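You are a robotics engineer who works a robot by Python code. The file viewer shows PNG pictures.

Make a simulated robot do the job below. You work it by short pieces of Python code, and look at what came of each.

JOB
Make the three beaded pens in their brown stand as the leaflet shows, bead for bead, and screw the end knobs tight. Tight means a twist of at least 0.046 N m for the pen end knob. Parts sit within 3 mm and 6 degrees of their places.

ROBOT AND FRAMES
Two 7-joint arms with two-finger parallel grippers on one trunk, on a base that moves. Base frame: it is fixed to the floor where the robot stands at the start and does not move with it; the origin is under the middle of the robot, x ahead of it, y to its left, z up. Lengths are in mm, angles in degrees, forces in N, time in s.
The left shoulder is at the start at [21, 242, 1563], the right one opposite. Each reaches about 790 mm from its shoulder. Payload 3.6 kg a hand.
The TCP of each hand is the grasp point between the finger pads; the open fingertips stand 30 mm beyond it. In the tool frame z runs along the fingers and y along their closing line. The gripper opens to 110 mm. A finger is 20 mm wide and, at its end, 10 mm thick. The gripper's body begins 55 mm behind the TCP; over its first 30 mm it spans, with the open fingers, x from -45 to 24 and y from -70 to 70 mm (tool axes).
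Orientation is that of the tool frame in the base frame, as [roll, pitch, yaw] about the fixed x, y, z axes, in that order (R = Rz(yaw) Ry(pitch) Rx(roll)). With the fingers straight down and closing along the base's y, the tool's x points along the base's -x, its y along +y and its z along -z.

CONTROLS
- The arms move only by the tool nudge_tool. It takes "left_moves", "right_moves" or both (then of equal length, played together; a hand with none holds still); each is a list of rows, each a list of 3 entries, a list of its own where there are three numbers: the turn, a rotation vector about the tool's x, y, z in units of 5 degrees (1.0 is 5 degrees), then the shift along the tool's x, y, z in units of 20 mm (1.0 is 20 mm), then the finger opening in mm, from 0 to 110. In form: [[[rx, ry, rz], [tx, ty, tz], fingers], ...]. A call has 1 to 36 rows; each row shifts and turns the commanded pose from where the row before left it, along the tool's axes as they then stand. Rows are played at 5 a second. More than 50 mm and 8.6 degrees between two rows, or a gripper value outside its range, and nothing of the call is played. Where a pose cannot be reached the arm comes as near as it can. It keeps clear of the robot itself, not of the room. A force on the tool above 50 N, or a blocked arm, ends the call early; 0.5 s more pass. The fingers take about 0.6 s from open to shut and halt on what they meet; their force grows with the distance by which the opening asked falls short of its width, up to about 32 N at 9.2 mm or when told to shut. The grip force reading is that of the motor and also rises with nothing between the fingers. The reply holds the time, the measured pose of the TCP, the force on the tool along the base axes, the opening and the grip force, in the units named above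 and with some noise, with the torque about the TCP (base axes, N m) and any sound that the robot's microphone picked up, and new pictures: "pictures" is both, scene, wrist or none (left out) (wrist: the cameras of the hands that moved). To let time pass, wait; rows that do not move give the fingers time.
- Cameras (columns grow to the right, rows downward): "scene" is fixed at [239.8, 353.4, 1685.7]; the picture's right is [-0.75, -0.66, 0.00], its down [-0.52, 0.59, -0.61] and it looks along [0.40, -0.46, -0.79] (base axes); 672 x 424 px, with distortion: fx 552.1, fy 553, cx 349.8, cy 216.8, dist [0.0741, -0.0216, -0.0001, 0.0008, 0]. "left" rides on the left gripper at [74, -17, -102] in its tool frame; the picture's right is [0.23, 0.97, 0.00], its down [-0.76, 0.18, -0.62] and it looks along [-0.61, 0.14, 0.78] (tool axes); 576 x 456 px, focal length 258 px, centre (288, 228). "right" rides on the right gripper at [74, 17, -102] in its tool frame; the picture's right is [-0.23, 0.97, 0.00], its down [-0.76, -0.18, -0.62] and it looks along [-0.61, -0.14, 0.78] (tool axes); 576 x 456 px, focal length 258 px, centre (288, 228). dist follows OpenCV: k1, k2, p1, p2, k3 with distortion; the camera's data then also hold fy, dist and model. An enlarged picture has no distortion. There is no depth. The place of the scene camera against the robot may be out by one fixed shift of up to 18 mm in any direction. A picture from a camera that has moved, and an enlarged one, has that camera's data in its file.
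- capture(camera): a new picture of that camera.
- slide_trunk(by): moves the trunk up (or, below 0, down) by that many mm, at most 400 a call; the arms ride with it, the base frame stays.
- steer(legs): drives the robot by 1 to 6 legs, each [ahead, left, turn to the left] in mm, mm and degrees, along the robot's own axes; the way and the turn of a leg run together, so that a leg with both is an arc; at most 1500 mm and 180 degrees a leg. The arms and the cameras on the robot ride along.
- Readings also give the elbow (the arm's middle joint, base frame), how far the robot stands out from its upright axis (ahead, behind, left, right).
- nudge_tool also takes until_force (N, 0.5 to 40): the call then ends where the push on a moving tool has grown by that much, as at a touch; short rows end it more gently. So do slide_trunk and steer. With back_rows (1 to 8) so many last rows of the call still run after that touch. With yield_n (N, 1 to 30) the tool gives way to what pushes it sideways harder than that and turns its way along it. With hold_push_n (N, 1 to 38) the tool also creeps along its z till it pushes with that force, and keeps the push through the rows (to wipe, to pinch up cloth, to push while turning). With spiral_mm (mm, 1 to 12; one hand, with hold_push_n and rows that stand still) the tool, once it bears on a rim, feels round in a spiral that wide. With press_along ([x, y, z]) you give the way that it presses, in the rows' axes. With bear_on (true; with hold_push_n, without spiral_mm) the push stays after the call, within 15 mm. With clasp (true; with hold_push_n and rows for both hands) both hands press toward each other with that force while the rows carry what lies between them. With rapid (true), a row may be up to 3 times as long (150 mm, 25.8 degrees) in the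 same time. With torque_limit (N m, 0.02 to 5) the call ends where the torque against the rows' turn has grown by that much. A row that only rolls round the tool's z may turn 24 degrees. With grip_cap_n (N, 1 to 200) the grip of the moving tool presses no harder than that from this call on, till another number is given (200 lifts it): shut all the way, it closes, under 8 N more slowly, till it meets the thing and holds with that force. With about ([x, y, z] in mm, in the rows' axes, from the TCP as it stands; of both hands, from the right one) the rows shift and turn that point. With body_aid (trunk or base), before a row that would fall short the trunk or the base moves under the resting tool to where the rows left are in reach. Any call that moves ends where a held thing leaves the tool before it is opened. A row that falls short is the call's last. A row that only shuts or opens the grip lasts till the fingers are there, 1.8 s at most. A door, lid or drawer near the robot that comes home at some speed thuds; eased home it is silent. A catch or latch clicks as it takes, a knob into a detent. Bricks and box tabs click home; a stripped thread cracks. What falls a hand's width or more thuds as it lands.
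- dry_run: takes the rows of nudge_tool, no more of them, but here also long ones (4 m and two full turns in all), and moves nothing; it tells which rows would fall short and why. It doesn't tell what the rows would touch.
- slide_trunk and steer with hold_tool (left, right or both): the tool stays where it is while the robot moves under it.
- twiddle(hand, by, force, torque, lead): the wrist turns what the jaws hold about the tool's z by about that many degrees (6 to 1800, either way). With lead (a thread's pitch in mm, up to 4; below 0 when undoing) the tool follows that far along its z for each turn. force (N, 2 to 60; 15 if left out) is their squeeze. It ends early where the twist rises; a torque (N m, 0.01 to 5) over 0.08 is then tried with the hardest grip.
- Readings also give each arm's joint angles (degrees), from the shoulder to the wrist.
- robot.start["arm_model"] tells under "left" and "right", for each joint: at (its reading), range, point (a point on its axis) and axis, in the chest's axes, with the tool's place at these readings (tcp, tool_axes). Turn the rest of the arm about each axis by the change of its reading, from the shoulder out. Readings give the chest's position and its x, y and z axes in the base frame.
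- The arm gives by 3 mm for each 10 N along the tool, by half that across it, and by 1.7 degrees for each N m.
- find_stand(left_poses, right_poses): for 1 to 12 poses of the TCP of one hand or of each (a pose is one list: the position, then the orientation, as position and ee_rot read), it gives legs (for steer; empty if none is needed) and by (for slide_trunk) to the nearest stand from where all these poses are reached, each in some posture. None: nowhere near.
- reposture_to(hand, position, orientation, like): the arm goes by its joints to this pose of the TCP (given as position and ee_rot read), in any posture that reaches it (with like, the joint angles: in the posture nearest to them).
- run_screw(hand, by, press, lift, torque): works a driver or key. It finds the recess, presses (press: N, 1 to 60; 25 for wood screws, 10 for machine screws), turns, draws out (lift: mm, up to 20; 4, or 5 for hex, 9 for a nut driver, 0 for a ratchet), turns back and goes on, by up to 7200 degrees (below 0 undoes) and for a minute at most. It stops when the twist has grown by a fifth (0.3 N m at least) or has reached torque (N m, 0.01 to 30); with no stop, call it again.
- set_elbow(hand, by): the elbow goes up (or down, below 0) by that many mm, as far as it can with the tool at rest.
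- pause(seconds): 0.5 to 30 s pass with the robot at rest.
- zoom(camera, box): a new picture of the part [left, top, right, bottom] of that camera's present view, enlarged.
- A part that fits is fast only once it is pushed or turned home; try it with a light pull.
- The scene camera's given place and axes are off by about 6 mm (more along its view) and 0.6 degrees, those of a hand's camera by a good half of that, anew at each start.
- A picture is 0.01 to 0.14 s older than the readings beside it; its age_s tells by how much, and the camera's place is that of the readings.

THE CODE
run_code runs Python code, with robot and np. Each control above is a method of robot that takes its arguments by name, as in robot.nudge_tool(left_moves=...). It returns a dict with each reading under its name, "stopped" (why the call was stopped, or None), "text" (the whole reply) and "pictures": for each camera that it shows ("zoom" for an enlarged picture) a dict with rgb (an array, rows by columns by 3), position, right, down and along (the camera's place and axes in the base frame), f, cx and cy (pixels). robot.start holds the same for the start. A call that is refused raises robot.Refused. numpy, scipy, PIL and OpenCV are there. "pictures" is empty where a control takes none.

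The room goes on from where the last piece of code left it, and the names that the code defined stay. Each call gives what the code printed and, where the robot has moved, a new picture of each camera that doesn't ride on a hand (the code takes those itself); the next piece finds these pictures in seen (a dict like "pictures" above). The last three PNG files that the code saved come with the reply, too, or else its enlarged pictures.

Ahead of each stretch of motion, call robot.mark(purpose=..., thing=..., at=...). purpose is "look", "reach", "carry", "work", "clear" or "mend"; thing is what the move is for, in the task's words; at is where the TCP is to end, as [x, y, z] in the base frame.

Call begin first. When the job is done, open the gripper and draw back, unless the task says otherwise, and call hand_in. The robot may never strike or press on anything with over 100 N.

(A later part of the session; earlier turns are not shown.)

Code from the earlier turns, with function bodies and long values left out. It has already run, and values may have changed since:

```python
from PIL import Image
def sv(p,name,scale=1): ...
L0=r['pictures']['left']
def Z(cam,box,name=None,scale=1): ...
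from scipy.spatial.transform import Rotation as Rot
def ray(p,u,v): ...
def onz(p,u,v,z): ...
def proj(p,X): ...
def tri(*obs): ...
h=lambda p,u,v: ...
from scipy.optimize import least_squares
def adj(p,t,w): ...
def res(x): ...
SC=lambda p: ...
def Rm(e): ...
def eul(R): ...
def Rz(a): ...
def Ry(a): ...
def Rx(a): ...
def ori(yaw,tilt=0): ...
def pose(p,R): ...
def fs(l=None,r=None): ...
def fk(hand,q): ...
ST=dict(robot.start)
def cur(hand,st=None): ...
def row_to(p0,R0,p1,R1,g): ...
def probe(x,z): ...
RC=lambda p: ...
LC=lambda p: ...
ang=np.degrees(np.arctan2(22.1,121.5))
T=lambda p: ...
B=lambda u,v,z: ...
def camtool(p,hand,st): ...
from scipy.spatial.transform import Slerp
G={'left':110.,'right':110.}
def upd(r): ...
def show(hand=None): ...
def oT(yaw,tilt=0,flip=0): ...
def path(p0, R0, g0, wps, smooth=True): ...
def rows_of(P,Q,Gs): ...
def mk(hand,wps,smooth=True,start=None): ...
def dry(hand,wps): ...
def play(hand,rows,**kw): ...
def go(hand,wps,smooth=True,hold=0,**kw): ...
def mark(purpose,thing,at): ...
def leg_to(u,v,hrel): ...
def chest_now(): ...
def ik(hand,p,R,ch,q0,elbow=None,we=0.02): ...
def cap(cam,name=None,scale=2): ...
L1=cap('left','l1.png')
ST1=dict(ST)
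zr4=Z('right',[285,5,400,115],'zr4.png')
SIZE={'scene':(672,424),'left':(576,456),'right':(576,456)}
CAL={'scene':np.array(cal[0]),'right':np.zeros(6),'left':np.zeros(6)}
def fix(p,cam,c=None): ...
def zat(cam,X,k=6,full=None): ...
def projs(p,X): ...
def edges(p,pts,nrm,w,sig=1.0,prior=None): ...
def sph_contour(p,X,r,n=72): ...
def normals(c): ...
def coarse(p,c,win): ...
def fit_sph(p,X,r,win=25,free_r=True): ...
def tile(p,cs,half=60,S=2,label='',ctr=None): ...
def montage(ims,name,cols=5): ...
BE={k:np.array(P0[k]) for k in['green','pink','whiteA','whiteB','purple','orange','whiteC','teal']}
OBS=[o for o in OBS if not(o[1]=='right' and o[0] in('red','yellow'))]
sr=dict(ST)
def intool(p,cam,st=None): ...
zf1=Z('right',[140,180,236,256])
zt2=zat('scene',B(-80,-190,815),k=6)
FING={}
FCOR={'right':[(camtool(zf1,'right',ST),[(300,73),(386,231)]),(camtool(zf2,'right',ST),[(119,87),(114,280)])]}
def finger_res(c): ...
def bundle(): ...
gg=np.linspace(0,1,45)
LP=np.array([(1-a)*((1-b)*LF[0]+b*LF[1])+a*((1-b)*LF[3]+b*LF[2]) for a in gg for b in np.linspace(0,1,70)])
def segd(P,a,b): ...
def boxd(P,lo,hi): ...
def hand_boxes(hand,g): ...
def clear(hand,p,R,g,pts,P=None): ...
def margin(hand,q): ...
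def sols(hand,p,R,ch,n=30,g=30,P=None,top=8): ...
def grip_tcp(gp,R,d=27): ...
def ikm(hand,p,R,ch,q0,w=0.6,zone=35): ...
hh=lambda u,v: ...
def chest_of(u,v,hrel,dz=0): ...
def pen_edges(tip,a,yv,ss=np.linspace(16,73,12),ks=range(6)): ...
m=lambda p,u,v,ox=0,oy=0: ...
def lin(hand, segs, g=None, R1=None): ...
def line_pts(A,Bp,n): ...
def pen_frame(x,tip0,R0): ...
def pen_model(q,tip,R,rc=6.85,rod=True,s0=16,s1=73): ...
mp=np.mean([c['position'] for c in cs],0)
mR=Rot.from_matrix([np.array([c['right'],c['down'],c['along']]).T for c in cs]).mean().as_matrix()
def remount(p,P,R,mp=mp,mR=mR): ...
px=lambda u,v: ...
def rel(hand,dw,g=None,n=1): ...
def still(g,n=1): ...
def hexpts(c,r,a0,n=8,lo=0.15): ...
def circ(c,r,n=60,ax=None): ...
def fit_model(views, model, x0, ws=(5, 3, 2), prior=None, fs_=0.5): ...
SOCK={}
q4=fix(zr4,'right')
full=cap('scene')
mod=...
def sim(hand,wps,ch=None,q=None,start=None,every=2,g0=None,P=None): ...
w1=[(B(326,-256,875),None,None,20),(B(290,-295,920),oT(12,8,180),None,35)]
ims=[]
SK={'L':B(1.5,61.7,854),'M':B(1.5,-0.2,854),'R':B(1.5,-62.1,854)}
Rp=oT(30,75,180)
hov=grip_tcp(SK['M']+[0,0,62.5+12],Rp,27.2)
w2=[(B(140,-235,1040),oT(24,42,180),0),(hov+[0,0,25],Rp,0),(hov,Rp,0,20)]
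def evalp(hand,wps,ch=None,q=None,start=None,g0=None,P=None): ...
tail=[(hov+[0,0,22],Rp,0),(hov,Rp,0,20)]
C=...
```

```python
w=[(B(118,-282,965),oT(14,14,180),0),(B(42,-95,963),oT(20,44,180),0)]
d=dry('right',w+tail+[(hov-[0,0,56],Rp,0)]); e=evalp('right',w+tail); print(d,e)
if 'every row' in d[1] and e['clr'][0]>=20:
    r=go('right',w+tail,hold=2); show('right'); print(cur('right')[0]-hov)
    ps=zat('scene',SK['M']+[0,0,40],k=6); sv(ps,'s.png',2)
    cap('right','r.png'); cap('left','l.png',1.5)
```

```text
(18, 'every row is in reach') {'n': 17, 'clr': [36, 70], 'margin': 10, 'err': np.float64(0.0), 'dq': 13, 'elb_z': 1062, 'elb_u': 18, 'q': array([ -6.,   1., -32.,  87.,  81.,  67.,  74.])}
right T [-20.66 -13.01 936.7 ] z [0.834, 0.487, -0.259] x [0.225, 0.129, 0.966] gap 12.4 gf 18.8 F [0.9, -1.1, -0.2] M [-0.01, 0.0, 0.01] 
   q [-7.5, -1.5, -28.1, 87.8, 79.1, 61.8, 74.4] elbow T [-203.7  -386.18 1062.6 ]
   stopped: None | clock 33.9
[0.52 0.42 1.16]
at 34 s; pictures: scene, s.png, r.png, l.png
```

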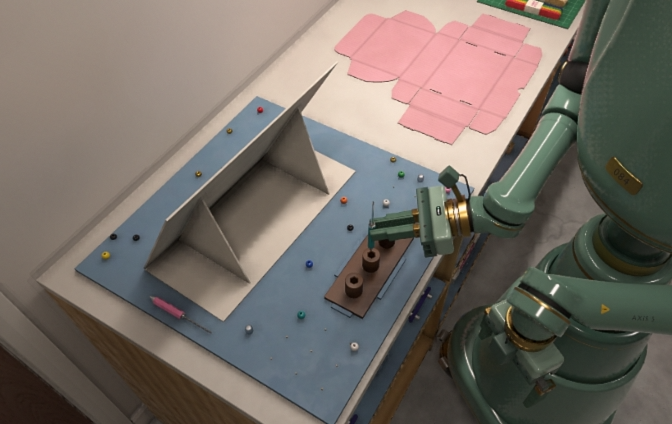

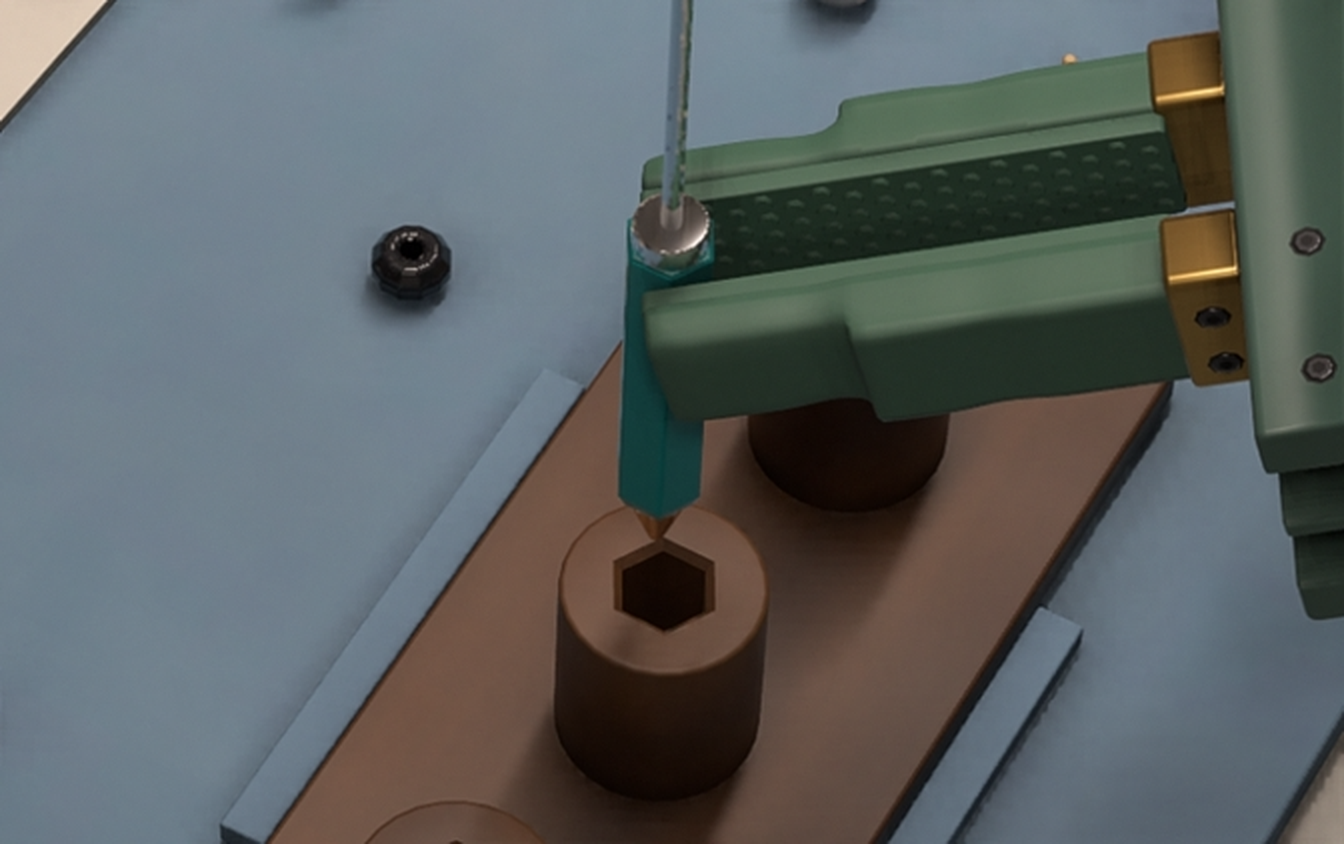

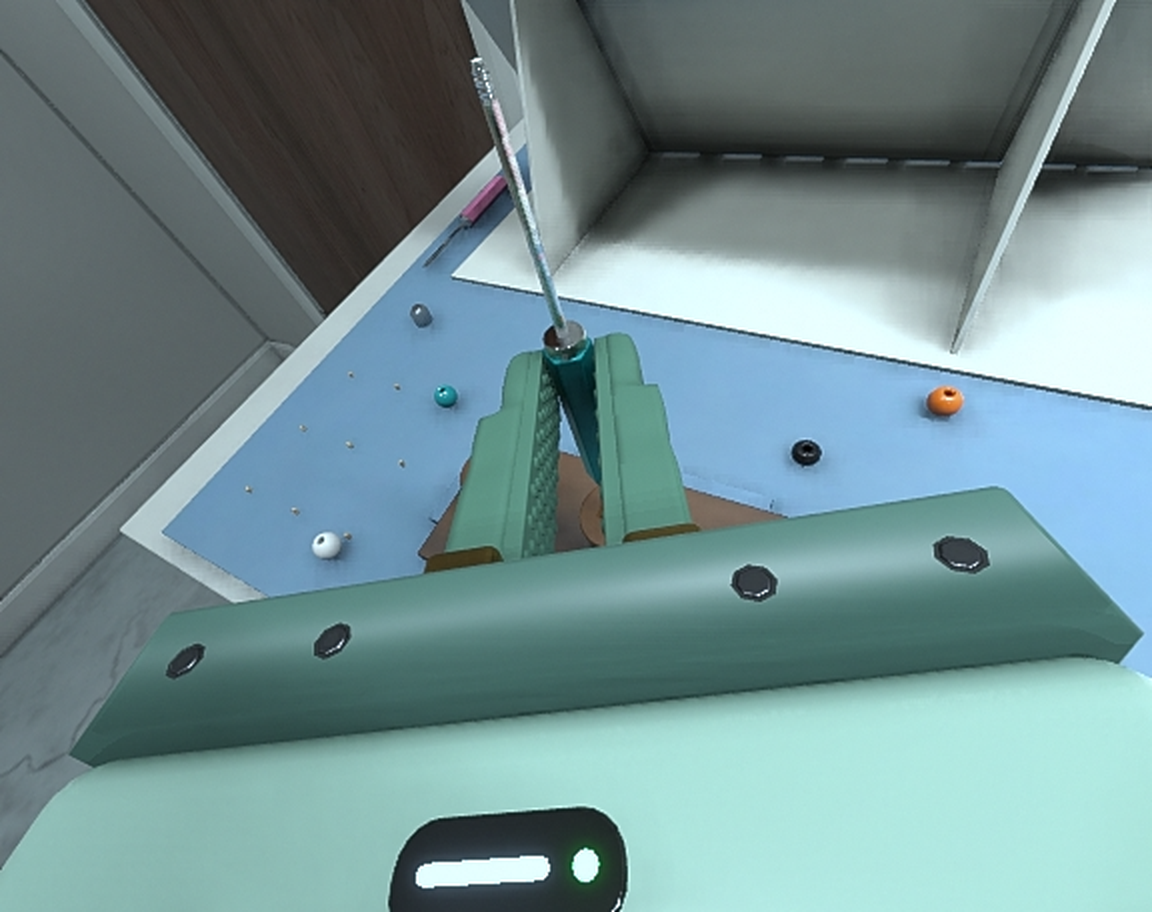

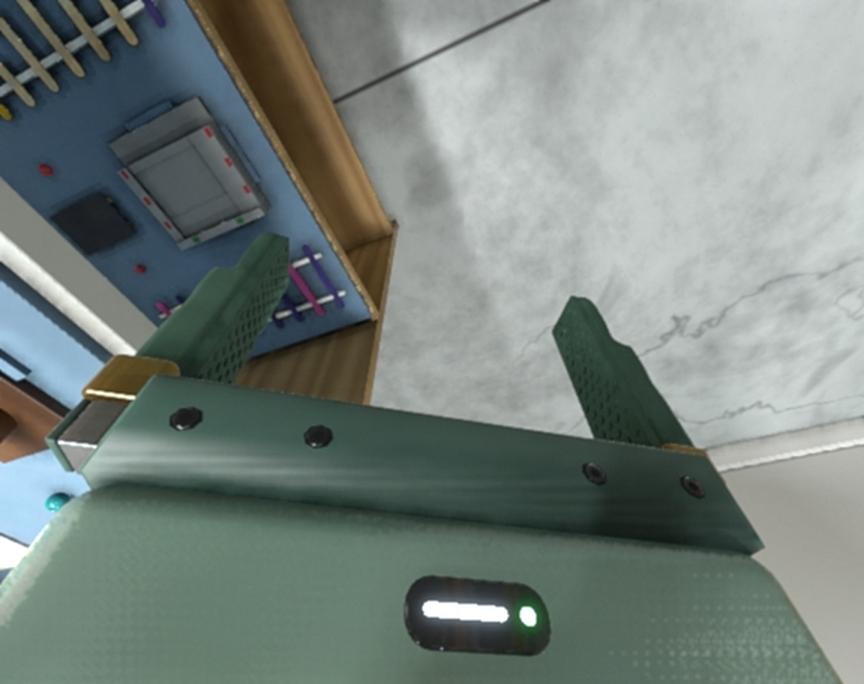

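```python
# fixed mount of the right camera in the tool frame (from the fingertip calibration)
c=intool(zf1,'right',sr); MOUNT={'right':[np.array(c['position']),None]}
Mm=mR@Rot.from_rotvec(np.radians(CAL['right'][3:])).as_matrix(); MOUNT['right'][1]=Mm
def tcam(p,hand=None):
    hand=hand or p['cam']; q={k:p[k] for k in('f','cx','cy')}; q['position']=MOUNT[hand][0]; q['right'],q['down'],q['along']=MOUNT[hand][1].T; return q
def refit_mount(hand):
    def f(x):
        MOUNT[hand][0]=x
        ys={sg:np.mean([onz(tcam(p,hand),u,v,30)[1] for u,v in e]) for p,e,sg in FING[hand]}
        return [(ys[1]+ys[-1])/2,ys[1]-ys[-1]-110.8,np.mean([onz(tcam(p,hand),u,v,30)[0] for p,e in FCOR[hand] for u,v in e])]
    MOUNT[hand][0]=least_squares(f,MOUNT[hand][0]).x; print(hand,MOUNT[hand][0])
refit_mount('right')
def wcam(p,P,R):
    q=tcam(p); q['position']=P+R@q['position']
    for k in('right','down','along'): q[k]=R@q[k]
    return q
GIVEN={'right':(mp,mR)}
def hand_pose(hand,p=None):
    P1,R1=cur(hand); ch=chest_now(); x,R,_=fk(hand,ST[hand+'_joint angles']); P2=ch[1]@x+ch[0]-FKB[hand]; R2=ch[1]@R
    p=p or cap(hand); Mw=np.array([p['right'],p['down'],p['along']]).T; R3=Mw@GIVEN[hand][1].T
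    R=Rot.from_matrix([R1,R3]).mean().as_matrix(); P3=p['position']-R@GIVEN[hand][0]
    return 0.4*P1+0.35*P2+0.25*P3,R,(P1,P2,P3)
FKB={'right':np.array([-0.3,0.4,1.2]),'left':np.zeros(3)}
P_,R_,al=hand_pose('right'); print([T(x) for x in al])
# pen in the scene picture
qs=fix(ps,'scene')
Rpen0=np.stack([np.array([0,0,1.]),R_[:,1],np.cross([0,0,1.],R_[:,1])],1)
tip0=P_+27.2*R_[:,2]-[0,0,62]
print('expected tip - socket',T(tip0)-T(SK['M']))
pr=zat('right',SK['M'],k=6); q=wcam(pr,P_,R_)
tile(ps,[projs(qs,np.vstack([l for _,l in pen_model(qs,tip0,Rpen0)])),projs(qs,[tip0,tip0+[0,0,78.5]]),projs(qs,np.vstack(hexpts(SK['M'],8.72,0)))],210,2,ctr=(336,212)).save('s.png')
tile(pr,[projs(q,np.vstack([l for _,l in pen_model(q,tip0,Rpen0)])),projs(q,circ(SK['M'],15.4,90)),projs(q,np.vstack(hexpts(SK['M'],8.72,0)))],228,2,ctr=(288,228)).save('r.png')
```

```text
right [ 72.    16.36 -98.39]
[array([-20.66, -13.01, 936.7 ]), array([-20.39, -13.46, 935.83]), array([-22.18, -13.04, 935.72])]
expected tip - socket [ 0.25  0.26 13.1 ]
at 34 s; pictures: s.png, r.png
```

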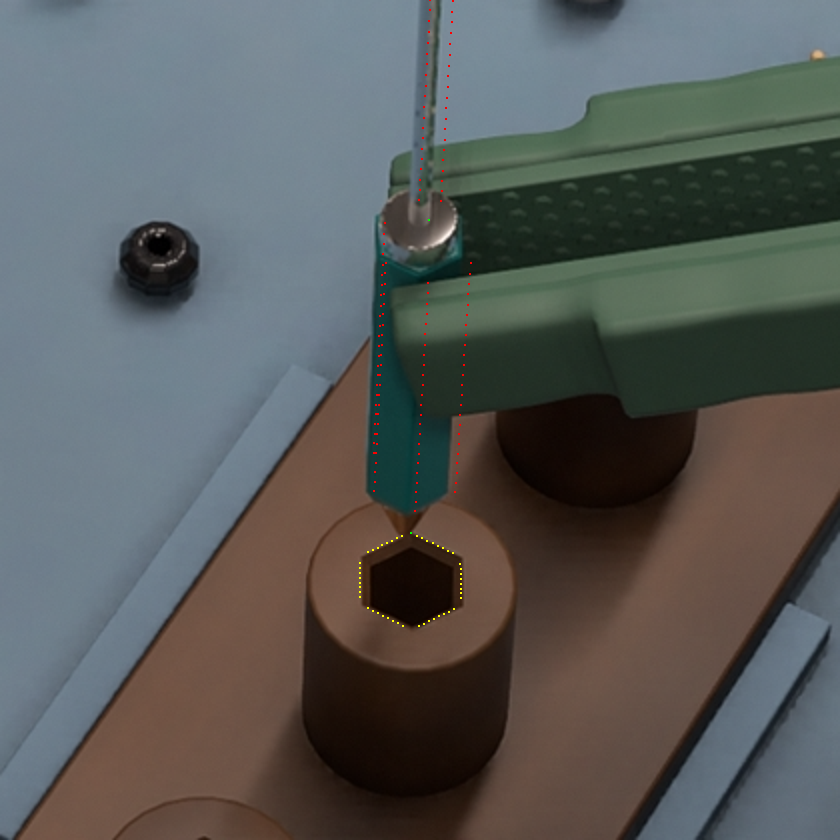

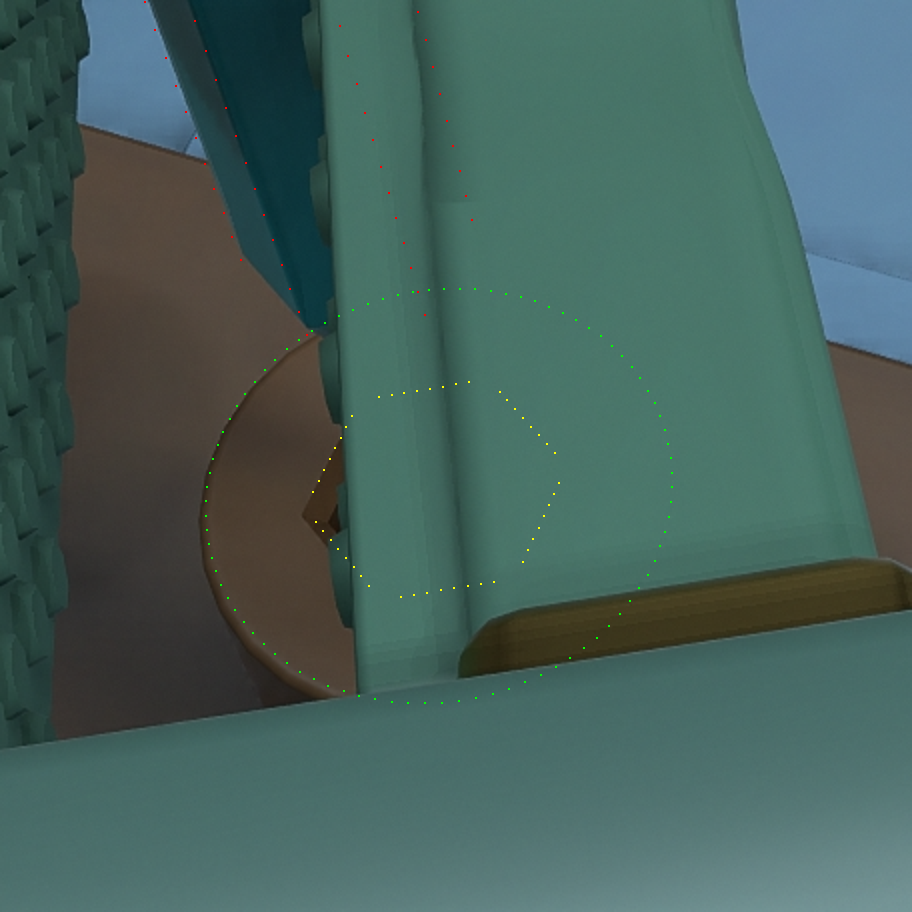

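```python
fw=Rz(ang+30)[:,0]; d=-1.7*fw-0.7*R_[:,1]
rows=rel('right',d+[0,0,-12],n=2)+rel('right',[0,0,-40],n=8)+rel('right',[0,0,-10],n=5)
r=play('right',rows,until_force=6); show('right')
print('depth',P_[2]-hand_pose('right')[0][2])
ps=zat('scene',SK['M']+[0,0,30],k=6); sv(ps,'s.png',1.5)
```

```text
STOP stopped in row 12 (right hand): the force on the tool changed by as much as was asked; the commanded pose now lies on the row's line, as far along as the tool got
right T [-21.26 -12.4  885.1 ] z [0.837, 0.485, -0.252] x [0.219, 0.125, 0.968] gap 12.4 gf 18.8 F [0.7, -1.2, 2.2] M [0.03, -0.01, 0.01] 
   q [-3.2, -1.0, -30.7, 73.4, 72.7, 64.1, 87.6] elbow T [-192.45 -366.27 1061.4 ]
   stopped: stopped in row 12 (right hand): the force on the tool changed by as much as was asked; the commanded pose now lies on the row's line, as far along as the tool got | clock 36.9
depth 50.98094991287951
at 37 s; pictures: scene, s.png
```

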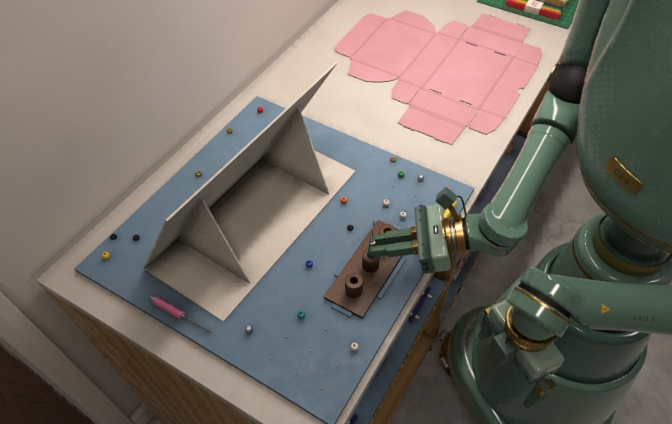

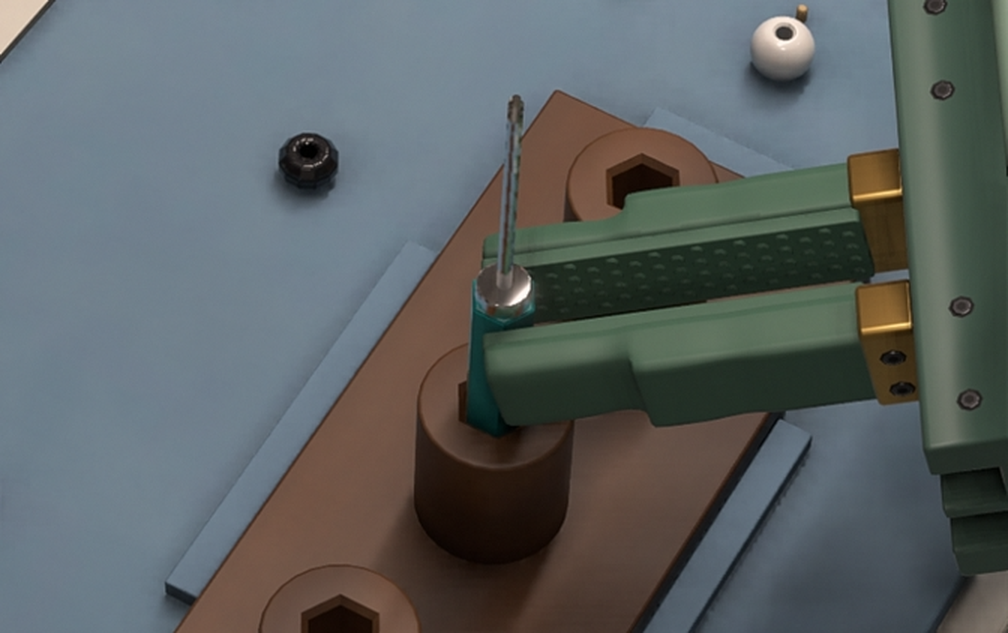

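```python
def pen_lying(x,z=815.4):
    R=Rz(ang+x[2]); return B(x[0],x[1],z),R
def pen_lines(q,tip,R,rod=True,cross=True,**kw):
    ls=[l for k,l in pen_model(q,tip,R,rod=rod,**kw)]
    if cross:   # the barrel's upper end on the faces turned to the camera
        a=R[:,0]; c=np.array(q['position']); vs=[6.85*(np.cos(k*np.pi/3)*R[:,1]+np.sin(k*np.pi/3)*R[:,2]) for k in range(7)]
        for k in range(6):
            n=(vs[k]+vs[k+1]); n=n/np.linalg.norm(n); dd=c-(tip+74*a); dd/=np.linalg.norm(dd)
            if n@dd>0.3: ls.append(line_pts(tip+74.3*a+0.85*vs[k]+0.15*vs[k+1],tip+74.3*a+0.15*vs[k]+0.85*vs[k+1],8))
    return ls
def fit_lying(views,x0,z=815.4,ws=(6,4,2.5,2),rod=True):
    return fit_model(views,lambda x,q:pen_lines(q,*pen_lying(x,z),rod=rod),x0,ws=ws)
qs=fix(zt2,'scene'); A=T(onz(qs,723/2,234/2,815.4)); Bq=T(onz(qs,365/2,816/2,815.4)); print(A,Bq)
x0=[A[0],A[1],np.degrees(np.arctan2(*(Bq-A)[1::-1]))]
xy,e=fit_lying([(zt2,qs)],x0,ws=(3,2,2)); print(x0,xy,e)
tile(zt2,[projs(qs,np.vstack(pen_lines(qs,*pen_lying(xy))))],190,2,ctr=(280,240)).save('m.png')
def col(u,v,z0,z1,r):
    return np.array([[u+r*np.cos(t),v+r*np.sin(t),z] for z in np.arange(z0,z1+.1,5) for t in np.linspace(0,2*np.pi,8,endpoint=False)])
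def gusset(v0,v1,u0,u1):
    return np.array([[u0+(u1-u0)*a-c*a*(u1-u0-60)*0+0,v0+(v1-v0)*a,812] for a in gg for c in [0]])
GUS=np.array([(1-a)*np.array(f)+a*((1-b)*np.array(k)+b*np.array(t)) for f,k,t in[((165,-110,812),(340,-120,812),(225,-113,1010)),((177,140,812),(355,131,812),(240,137,1010))] for a in np.linspace(0,1,25) for b in np.linspace(0,1,25)])
def obstacles(pens=('M',)):
    o=[LP,GUS]+[col(*T(SK[k])[:2],814,854,15.5) for k in 'LMR']+[col(*T(SK[k])[:2],854,965,7) for k in pens]
    return np.vstack(o)
tipy,Ry_=pen_lying(xy); gp=tipy+62*Ry_[:,0]; Rg=oT(xy[2],-15,180); pg=grip_tcp(gp,Rg,27.6); hov=pg+[0,0,18]
P_,R_=cur('right')
w=[(P_-22*R_[:,2],None,28,22),(B(-62,-75,915),oT(52,38,180),28),(hov+[0,0,22],Rg,28),(hov,Rg,28,20)]
print(T(pg),dry('right',w+[(pg,Rg,28)]),evalp('right',w[1:],start=(w[0][0],R_),g0=28,P=obstacles()))
```

```text
[ -69.35 -233.02  815.4 ] [-69.36 -95.16 815.4 ]
[np.float64(-69.35162882978774), np.float64(-233.0189686550278), np.float64(90.00363203247647)] [ -69.04 -232.59   90.1 ] 0.15709777324915436
[ -69.16 -163.45  842.06] (18, 'every row is in reach') {'n': 17, 'clr': [14, 87], 'margin': 10, 'err': np.float64(0.0), 'dq': 14, 'elb_z': 1062, 'elb_u': -84, 'q': array([  0.,  16., -28.,  99., 143., 133., -55.])}
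at 37 s; pictures: scene, m.png
```

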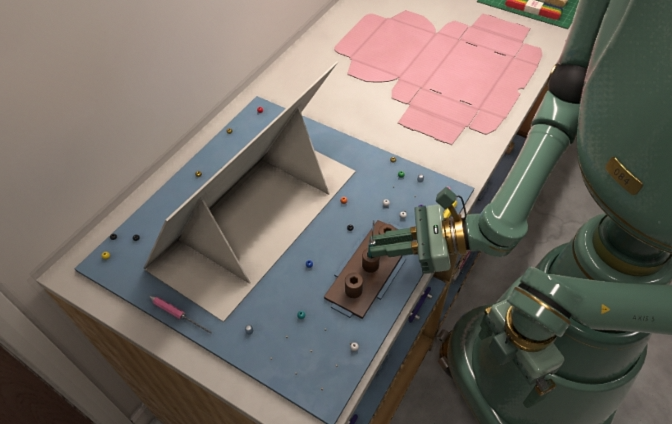

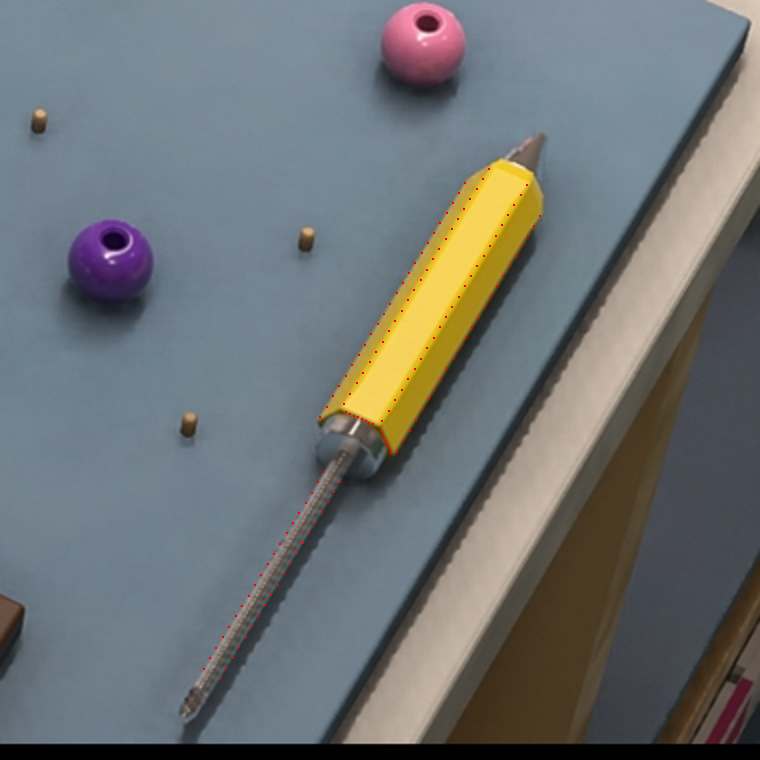

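```python
mark('clear','teal pen',w[0][0])
r=play('right',still(26,1))
ps0=zat('scene',SK['M']+[0,0,40],k=6)
mark('reach','yellow pen',pg)
w=[(x[0],x[1],26,*x[3:]) for x in w]
r=go('right',w,hold=2); show('right')
ps1=zat('scene',SK['M']+[0,0,40],k=6)
montage([Image.fromarray(p['rgb']) for p in(ps,ps0,ps1)],'s.png',3)
P_,R_,al=hand_pose('right'); print([T(x) for x in al],T(hov))
pr=zat('right',gp,k=3); q=wcam(pr,P_,R_)
xy2,e=fit_lying([(pr,q)],xy,ws=(10,6,3,2)); print(xy,xy2,e)
tile(pr,[projs(q,np.vstack(pen_lines(q,*pen_lying(xy2))))],228,2,ctr=(288,228)).save('m.png')
```

```text
right T [ -70.78 -163.37  860.8 ] z [-0.003, -0.262, -0.965] x [0.005, 0.965, -0.262] gap 25.7 gf 0.1 F [-0.3, 0.3, -0.1] M [0.04, 0.03, 0.03] 
   q [2.7, 19.3, -32.4, 99.5, 148.0, 132.4, -49.1] elbow T [ -81.6  -401.68 1075.4 ]
   stopped: None | clock 41.8
[array([ -70.78, -163.37,  860.8 ]), array([ -70.59, -162.2 ,  860.42]), array([ -72.79, -162.74,  861.37])] [ -69.16 -163.45  860.06]
Traceback (most recent call last):
  File "code46", line 12, in <module>
    xy2,e=fit_lying([(pr,q)],xy,ws=(10,6,3,2)); print(xy,xy2,e)
          ~~~~~~~~~^^^^^^^^^^^^^^^^^^^^^^^^^^^
  File "code45", line 13, in fit_lying
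    return fit_model(views,lambda x,q:pen_lines(q,*pen_lying(x,z),rod=rod),x0,ws=ws)
  File "code38", line 22, in fit_model
    s=least_squares(f,x,loss='cauchy',f_scale=fs_); x=s.x
  File "code38", line 19, in f
    r=[((np.vstack([projs(q,l) for l in model(x,q)])-e)*n).sum(1)*wt for (p,q),(e,n,wt) in zip(views,E)]
         ~~~~~~~~~~~~~~~~~~~~~~~~~~~~~~~~~~~~~~~~~~~^~
ValueError: operands could not be broadcast together with shapes (152,2) (160,2)
at 42 s; pictures: scene
```

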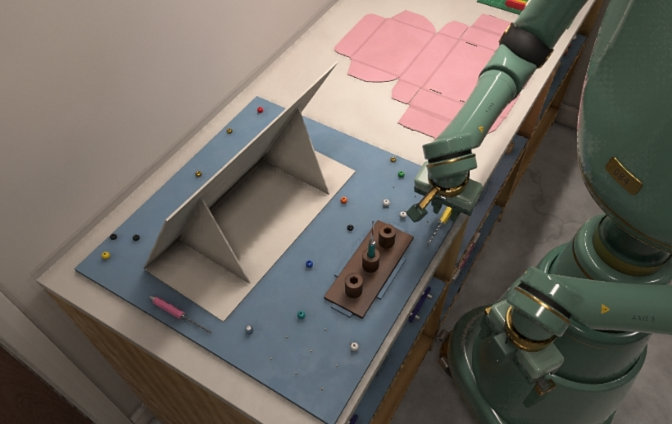

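```python
def fit_pen(views,posef,x0,ws=(6,4,2.5,2),prior=None,**kw):
    t0,R0=posef(np.array(x0,float)); loc={id(q):[(l-t0)@R0 for l in pen_lines(q,t0,R0,**kw)] for p,q in views}
    def model(x,q):
        t,R=posef(x); return [t+l@R.T for l in loc[id(q)]]
    return fit_model(views,model,x0,ws=ws,prior=prior)
xy2,e=fit_pen([(pr,q)],pen_lying,xy,ws=(10,6,3,2)); print(xy,xy2,e)
tile(pr,[projs(q,np.vstack(pen_lines(q,*pen_lying(xy2))))],228,2,ctr=(288,228)).save('m.png')
montage([Image.fromarray(p['rgb']) for p in(ps,ps0,ps1)],'s.png',3)
```

```text
[ -69.04 -232.59   90.1 ] [ -69.45 -230.42   90.13] 0.35001227318267947
at 42 s; pictures: m.png
```

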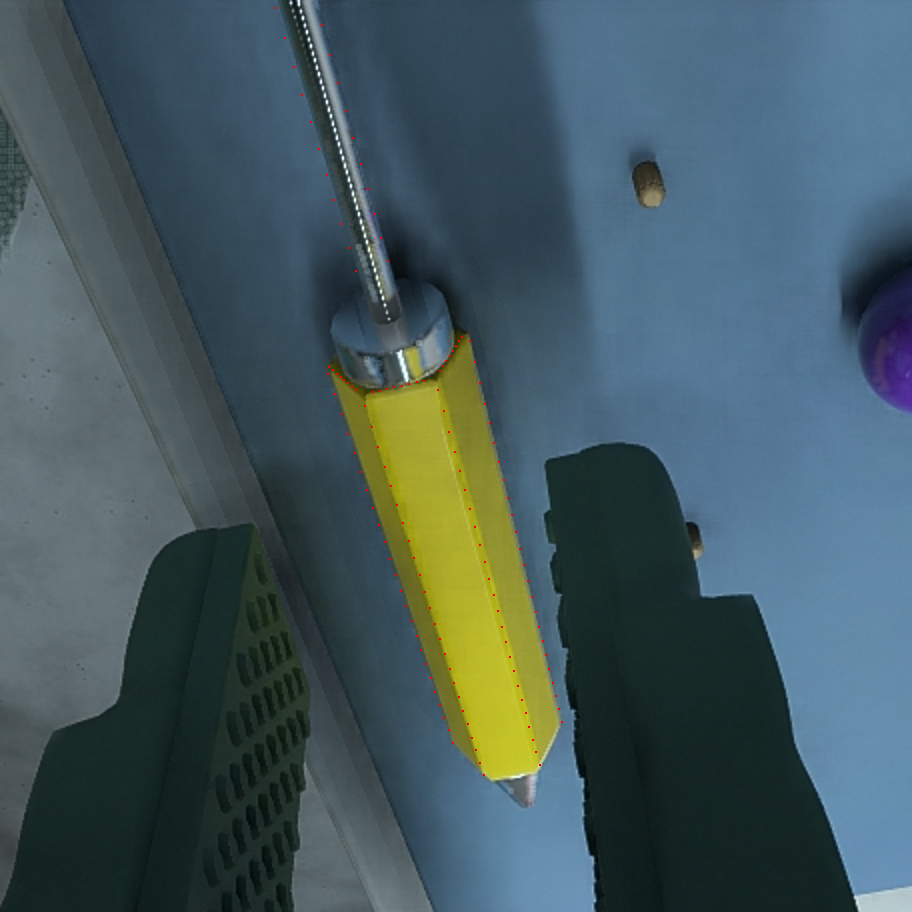

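```python
POSES={}; HOBS=[]; SOBS=[(o[0],o[3],o[4],o[5]) for o in OBS if o[1]=='scene']
def pose_est(hand,st,p):
    global ST
    keep=ST; ST=st
    try: return hand_pose(hand,p)[:2]
    finally: ST=keep
GIVEN['left']=(np.array([74,-19.5,-100.5]),Rot.from_matrix([np.array([c['right'],c['down'],c['along']]).T for c in(camtool(L0,'left',robot.start),camtool(L1,'left',ST1))]).mean().as_matrix())
MOUNT['left']=[GIVEN['left'][0]+GIVEN['left'][1]@CAL['left'][:3],GIVEN['left'][1]@Rot.from_rotvec(np.radians(CAL['left'][3:])).as_matrix()]
for k,cam,tag,p,u,v in OBS:
    if cam=='scene': continue
    st={'0':robot.start,'1':ST1,'A':sr}[tag]
    if (cam,tag) not in POSES: POSES[cam,tag]=pose_est(cam,dict(st),p)
    HOBS.append((k,(cam,tag),{kk:p[kk] for kk in('f','cx','cy','cam')},u,v))
def fit_sph_q(p,q,X,r,win=20,mask=None,fixr=False):
    X=np.array(X,float); L=np.linalg.norm(X-q['position'])
    uv=projs(q,X)[0]+(coarse(p,sph_contour(q,X,r),win) if win else 0); x=np.r_[uv,r]
    def con(x): o,d=ray(q,x[0],x[1]); return sph_contour(q,o+d*L,r if fixr else x[2],120)
    for w in(5,3,2):
        c=con(x); n=normals(c); e,g=edges(p,c,n,w); wt=np.clip(g/np.median(g),0,1)
        H,W=p['rgb'].shape[:2]; wt*=(c[:,0]>2)&(c[:,0]<W-3)&(c[:,1]>2)&(c[:,1]<H-3)
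        if mask is not None: wt*=mask(c)
        s=least_squares(lambda x:((con(x)-e)*n).sum(1)*wt,x,loss='cauchy',f_scale=0.5); x=s.x
    rr=np.abs(((con(x)-e)*n).sum(1)); 
    return x,con(x),float(np.mean(rr[wt>0]<0.8))
def hidden(hand,Xt,g,pad=0):
    # is a tool-frame point hidden by the gripper?
    o=MOUNT[hand][0]; w=g/2; t=np.linspace(0.05,1,150)[:,None]; S=o+t*(Xt-o)
    for lo,hi in[([-10,w,0],[10,w+10,30]),([-10,-w-10,0],[10,-w,30]),([-11,w,-55],[11,w+16,0]),([-11,-w-16,-55],[11,-w,0]),([-45,-54,-100],[25,54,-55])]:
        if np.any(np.all((S>np.array(lo)-pad)&(S<np.array(hi)+pad),1)): return True
    return False
def zt_at(hand,Xt,k=6):
    W,H=SIZE[hand]; q=tcam({'f':258.5,'cx':288.,'cy':228.},hand)
    if (Xt-q['position'])@q['along']<20: return None
    u,v=projs(q,Xt)[0]; w,hh=W//k,H//k
    if not(8<=u<W-8 and 8<=v<H-8): return None
    l=int(round(np.clip(u-w/2,0,W-w))); t=int(round(np.clip(v-hh/2,0,H-hh)))
    p=Z(hand,[l,t,l+w,t+hh]); p['cam']=hand; return p
GONE=set()
def landmarks(hand,show_=False,maxd=520):
    tag=(hand,ST['clock']); P,R,_=hand_pose(hand); POSES[tag]=(P,R); ims=[]; n=0
    for k,X in BE.items():
        Xt=R.T@(X-P)
        if k in GONE or np.linalg.norm(Xt)>maxd or hidden(hand,Xt,ST[hand+'_finger_gap'],5): continue
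        p=zt_at(hand,Xt)
        if p is None: continue
        q=wcam(p,P,R); x,c,ok=fit_sph_q(p,q,X,6.88,win=35)
        good=ok>0.75 and abs(x[2]-6.85)<0.25
        if good: HOBS.append((k,tag,{kk:p[kk] for kk in('f','cx','cy','cam')},x[0],x[1])); n+=1
        ims.append(tile(p,[c],int(max(45,np.ptp(c,axis=0).max()*0.6)),1,f'{k} {x[2]:.2f} {ok:.2f}').resize((180,180)))
    if ims and show_: montage(ims,'lm.png',7)
    return n
def bundle2(verbose=True):
    nm=sorted({o[0] for o in SOBS}|{o[0] for o in HOBS}); tags=sorted({o[1] for o in HOBS},key=str); hands=['right','left']
    M0={hd:(MOUNT[hd][0].copy(),MOUNT[hd][1].copy()) for hd in hands}; n1=18+6*len(tags)
    def setm(x):
        for i,hd in enumerate(hands): MOUNT[hd]=[M0[hd][0]+x[6+6*i:9+6*i],M0[hd][1]@Rot.from_rotvec(np.radians(x[9+6*i:12+6*i])).as_matrix()]
    def res(x):
        setm(x); e=x[18:n1].reshape(-1,6); X=dict(zip(nm,x[n1:].reshape(-1,3))); r=[]
        PP={t:(POSES[t][0]+e[i,:3],Rot.from_rotvec(np.radians(e[i,3:])).as_matrix()@POSES[t][1]) for i,t in enumerate(tags)}
        for k,p,u,v in SOBS: r+=list((projs(fix(p,'scene',x[:6]),X[k])[0]-[u,v])/0.3)
        for k,t,p,u,v in HOBS: r+=list((projs(wcam(p,*PP[t]),X[k])[0]-[u,v])/0.5)
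        r+=list(x[:3]/12)+list(x[3:6]/0.5)+list((e[:,:3]/0.4).ravel())+list((e[:,3:]/0.08).ravel())
        for hd in hands:
            r+=list((MOUNT[hd][0]-GIVEN[hd][0])/2.2)+list(Rot.from_matrix(GIVEN[hd][1].T@MOUNT[hd][1]).as_rotvec(degrees=True)/0.3)
            if hd in FING:
                ys={sg:np.mean([onz(tcam(p,hd),u,v,30)[1] for u,v in e_]) for p,e_,sg in FING[hd]}
                r+=[(ys[1]+ys[-1])/2/0.1,(ys[1]-ys[-1]-110.8)/0.8,np.mean([onz(tcam(p,hd),u,v,30)[0] for p,e_ in FCOR[hd] for u,v in e_])/0.6]
        zs=np.array([X[k][2] for k in nm]); r+=list((zs-zs.mean())/0.05)+[(zs.mean()-ZB[0])/ZB[1]]
        return np.array(r)
    s=least_squares(res,np.r_[CAL['scene'],np.zeros(n1-6),np.array([BE[k] for k in nm]).ravel()],loss='soft_l1',max_nfev=25)
    setm(s.x); CAL['scene']=s.x[:6]
    for k,X in zip(nm,s.x[n1:].reshape(-1,3)): BE[k]=X
    sd=np.sqrt(np.diag(np.linalg.pinv(s.jac.T@s.jac))); no=2*(len(SOBS)+len(HOBS))
    print('scene',s.x[:6],'rms',np.sqrt(np.mean(s.fun[:no]**2)).round(2),'bead z',s.x[n1+2].round(2),'+-',sd[n1+2].round(2))
    for i,hd in enumerate(hands): print(hd,MOUNT[hd][0],'change',s.x[6+6*i:12+6*i],'sd',sd[6+6*i:12+6*i])
    e=s.x[18:n1].reshape(-1,6)
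    if verbose:
        for t,ee in zip(tags,e): print('  ',t,ee)
    return dict(zip(tags,e))
ZB=[815.9,0.7]
print(landmarks('right',True)); E=bundle2()
for k in BE: print(k,T(BE[k]),end='; ')
```

```text
4
scene [-4.58  7.89  4.09  0.49  0.5  -0.17] rms 0.43 bead z 815.72 +- 0.67
right [ 71.71  16.63 -99.65] change [-0.29  0.28 -1.27  0.07 -0.07  0.04] sd [0.5  0.25 0.71 0.07 0.07 0.09]
left [  77.9   -19.72 -105.07] change [0.   0.42 0.67 0.03 0.04 0.  ] sd [1.5  1.26 1.45 0.22 0.15 0.11]
   ('left', '0') [-0.19  0.04 -0.11  0.03  0.02 -0.04]
   ('left', 'A') [ 0.04  0.11  0.08  0.02 -0.03  0.03]
   ('right', '0') [ 0.37 -0.1   0.02 -0.02 -0.06 -0.04]
   ('right', '1') [ 0.   -0.1  -0.11 -0.04 -0.02  0.01]
   ('right', 'A') [ 0.15  0.05  0.02 -0.   -0.01 -0.01]
   ('right', 41.8) [ 0.2  -0.08  0.94 -0.   -0.04  0.07]
green [  56.73 -229.84  815.72]; pink [ -44.07 -239.86  815.73]; whiteA [  47.39 -146.38  815.72]; whiteB [   3.86 -135.91  815.73]; purple [ -19.1  -170.37  815.72]; orange [ 124.48 -108.08  815.73]; whiteC [-53.52 153.07 815.74]; teal [ 56.05 149.61 815.72]; blue [101.33  54.89 815.72]; red [ 428.99 -238.84  815.72]; yellow [437.27 231.3  815.73];
at 42 s; pictures: lm.png
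```

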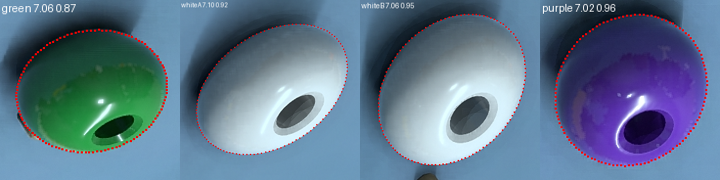

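```python
tag=('right',41.8); P_=POSES[tag][0]+E[tag][:3]; R_=Rot.from_rotvec(np.radians(E[tag][3:])).as_matrix()@POSES[tag][1]
q=wcam(pr,P_,R_); xy2,e=fit_pen([(pr,q)],lambda x:pen_lying(x,815.1),xy2,ws=(10,6,3,2),rod=False); print(xy2,e)
tipy,Ry_=pen_lying(xy2,815.1); gp=tipy+62*Ry_[:,0]; Rg=oT(xy2[2],-15,180); pg=grip_tcp(gp,Rg,27.4)
print('move',pg-P_,Rot.from_matrix(R_.T@Rg).as_rotvec(degrees=True))
def lin2(P,R,segs,g,R1=None):
    Ps=[np.array(P,float)];Q=[R]; R1=R if R1 is None else R1
    for t,v in segs:
        t=np.array(t,float); n=max(1,int(np.ceil(np.linalg.norm(t-Ps[-1])/v-1e-6))); a=Ps[-1]; S=Slerp([0,1],Rot.from_matrix([Q[-1],R1]))
        for i in range(1,n+1): Ps.append(a+(t-a)*i/n); Q.append(S(i/n).as_matrix())
    return rows_of(Ps,Q,[g]*len(Ps))
r=play('right',lin2(P_,R_,[(pg+[0,0,4],6),(pg,2)],26,Rg),until_force=3); show('right')
P_,R_,al=hand_pose('right'); print([T(x) for x in al],T(pg))
pr=zt_at('right',np.array([0,0,27.]),k=3); q=wcam(pr,P_,R_)
xy3,e=fit_pen([(pr,q)],lambda x:pen_lying(x,815.1),xy2,ws=(10,6,3,2),rod=False); print(xy3,e)
t3,R3=pen_lying(xy3,815.1); print('grip point in tool',R_.T@(t3+62*R3[:,0]-P_),'axis',(R_.T@R3[:,0]).round(4).tolist())
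tile(pr,[projs(q,np.vstack(pen_lines(q,t3,R3)))],228,2,ctr=(288,228)).save('m.png')
```

```text
[ -69.51 -232.12   89.93] 0.28027271586323577
move [  1.6    0.18 -20.19] [-0.04  0.18 -0.12]
right T [ -70.25 -163.26  841.9 ] z [-0.003, -0.26, -0.965] x [0.005, 0.965, -0.261] gap 25.7 gf 0.0 F [0.0, -0.2, 0.3] M [0.0, 0.0, -0.05] 
   q [0.5, 15.1, -28.0, 95.3, 145.6, 127.7, -51.4] elbow T [-106.73 -396.8  1066.3 ]
   stopped: None | clock 43.3
[array([ -70.25, -163.26,  841.9 ]), array([ -69.35, -163.14,  840.28]), array([ -72.23, -162.65,  842.15])] [ -69.43 -163.03  841.57]
[ -69.93 -231.31   89.91] 0.2765324309184858
grip point in tool [ 0.82  0.67 27.01] axis [0.9655, -0.004, -0.2605]
at 43 s; pictures: scene, m.png
```

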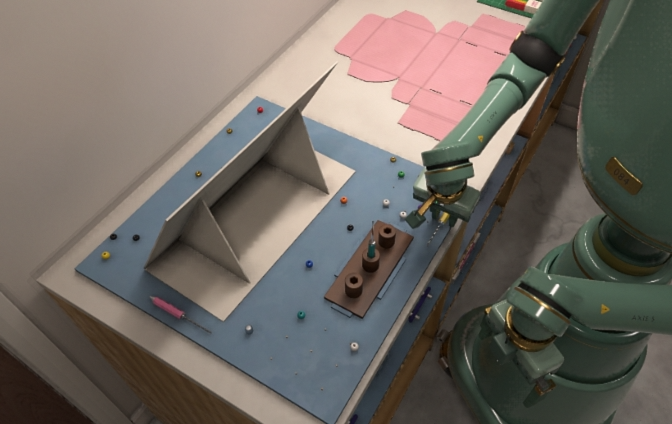

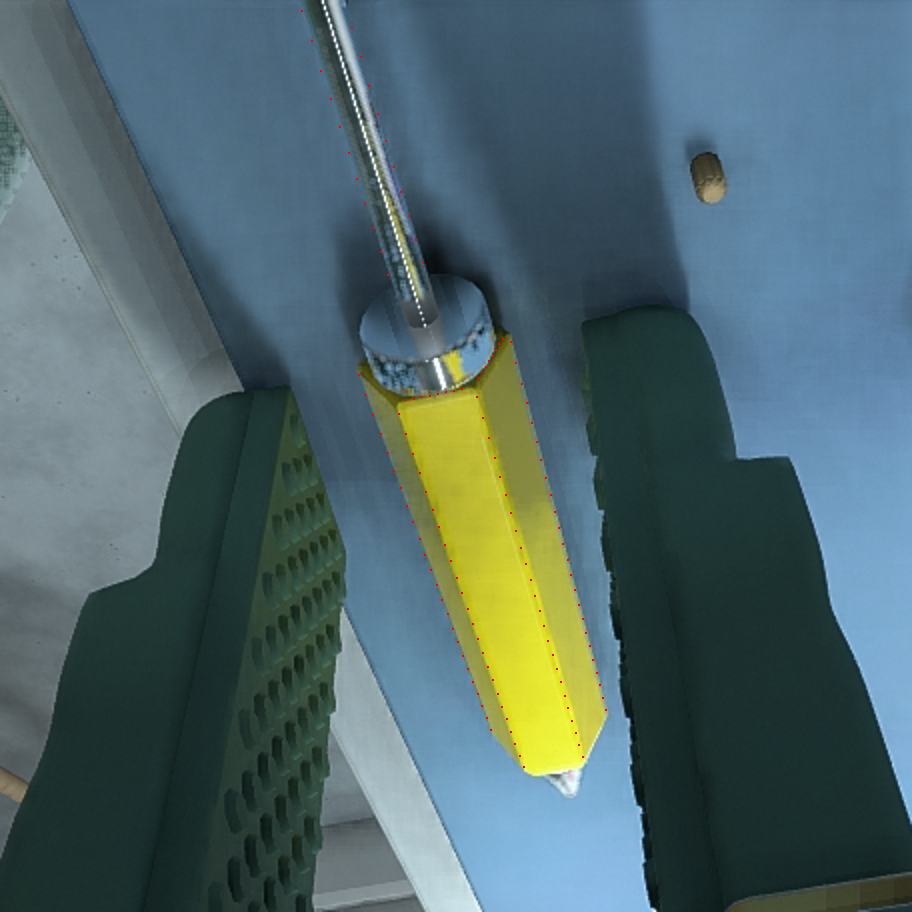

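```python
r=play('right',rel('right',np.array([0,0,-0.6])+0.6*R_[:,1])+still(0,3),grip_cap_n=20); show('right')
hov=grip_tcp(SK['R']+[0,0,62+12],Rp,27.8); P_,R_=cur('right')
w=[(P_+[0,0,35],None,0,20),(B(-45,-125,935),oT(62,22,180),0),(hov+[0,0,18],Rp,0),(hov,Rp,0,15)]
d=dry('right',w+[(hov-[0,0,51],Rp,0)]); e=evalp('right',w,g0=12,P=obstacles()); print(d,e)
Ps,Q,_=path(P_,R_,0,w); tl=R_.T@(t3-P_); rl=R_.T@(t3+139*R3[:,0]-P_)
for p_,q_ in list(zip(Ps,Q))[::2]: print(T(p_+q_@tl).round(0),T(p_+q_@rl).round(0))
```

```text
right T [ -69.31 -162.01  840.7 ] z [-0.003, -0.262, -0.965] x [0.005, 0.965, -0.262] gap 12.7 gf 17.6 F [-0.1, -0.1, 1.0] M [-0.01, 0.01, 0.01] 
   q [0.6, 14.9, -27.9, 95.0, 145.7, 127.5, -51.4] elbow T [-105.67 -394.86 1066.5 ]
   stopped: None | clock 44.7
(20, "right hand would fall short: row 16 (row 16: the arm would meet the robot's body; short by 6.0 mm and 7.0 degrees; another posture of the arm reaches the last pose; with body_aid the robot looks for a place from which the rows are in reach)") {'n': 19, 'clr': [32, 81], 'margin': 15, 'err': np.float64(0.0), 'dq': 19, 'elb_z': 1064, 'elb_u': -108, 'q': array([-19.,  -1., -22.,  97.,  76.,  55.,  78.])}
[ -70. -231.  815.] [-70. -92. 815.]
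[ -70. -231.  834.] [-69. -92. 834.]
[ -70. -220.  853.] [-58. -83. 871.]
[ -69. -197.  860.] [-38. -70. 907.]
[ -66. -171.  868.] [-19. -63. 942.]
[ -56. -145.  871.] [ -7. -60. 969.]
[ -42. -119.  870.] [ -0. -59. 988.]
[-25. -94. 873.] [   2.  -59. 1005.]
[ -7. -71. 879.] [   1.  -61. 1018.]
[  1. -62. 870.] [  -0.  -62. 1009.]
at 45 s; pictures: scene
```

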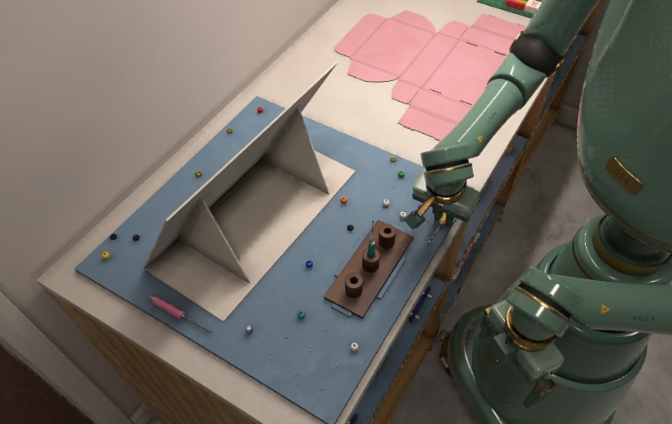

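```python
for yaw in(30,90):
  for top in (4,):
    Rp=oT(yaw,75,180); hov=grip_tcp(SK['R']+[0,0,62+10],Rp,27.8)
    w=[(P_+[0,0,35],None,0,20),(B(-35,-125,935),oT((90+yaw)/2-5*(yaw<90),25,180),0),(hov+[0,0,top],Rp,0),(hov,Rp,0,15)]
    print(yaw,dry('right',w+[(hov-[0,0,49],Rp,0)]),evalp('right',w,g0=12,P=obstacles()))
    Ps,Q,_=path(P_,R_,0,w); print([T(p_+q_@tl).round(0).tolist() for p_,q_ in list(zip(Ps,Q))[-8:]])
```

```text
30 (19, "right hand would fall short: row 15 (row 15: the arm would meet the robot's body; short by 3.0 mm and 3.0 degrees; another posture of the arm reaches the last pose; with body_aid the robot looks for a place from which the rows are in reach)") {'n': 18, 'clr': [32, 81], 'margin': 16, 'err': np.float64(0.0), 'dq': 20, 'elb_z': 1064, 'elb_u': -108, 'q': array([-19.,  -1., -22.,  97.,  76.,  54.,  79.])}
[[-47.0, -135.0, 866.0], [-39.0, -122.0, 864.0], [-32.0, -109.0, 863.0], [-23.0, -96.0, 863.0], [-15.0, -83.0, 864.0], [-7.0, -72.0, 865.0], [-1.0, -65.0, 864.0], [1.0, -62.0, 864.0]]
90 (17, "right hand would fall short: row 9, 10, 11, 12, 13, 14, 15, 16, 17 (row 9: the arm would meet the robot's body; short by 9.0 mm and 7.0 degrees; another posture of the arm reaches the last pose; with body_aid the robot looks for a place from which the rows are in reach)") {'n': 16, 'clr': [32, 81], 'margin': 0, 'err': np.float64(64.1), 'dq': 29, 'elb_z': 1065, 'elb_u': -108, 'q': array([  27.,  -23.,   88.,   83.,  164.,  139., -172.])}
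[[-30.0, -149.0, 867.0], [-25.0, -134.0, 864.0], [-19.0, -119.0, 863.0], [-14.0, -104.0, 862.0], [-8.0, -89.0, 863.0], [-3.0, -75.0, 864.0], [0.0, -66.0, 864.0], [1.0, -63.0, 864.0]]
at 45 s; pictures: scene
```

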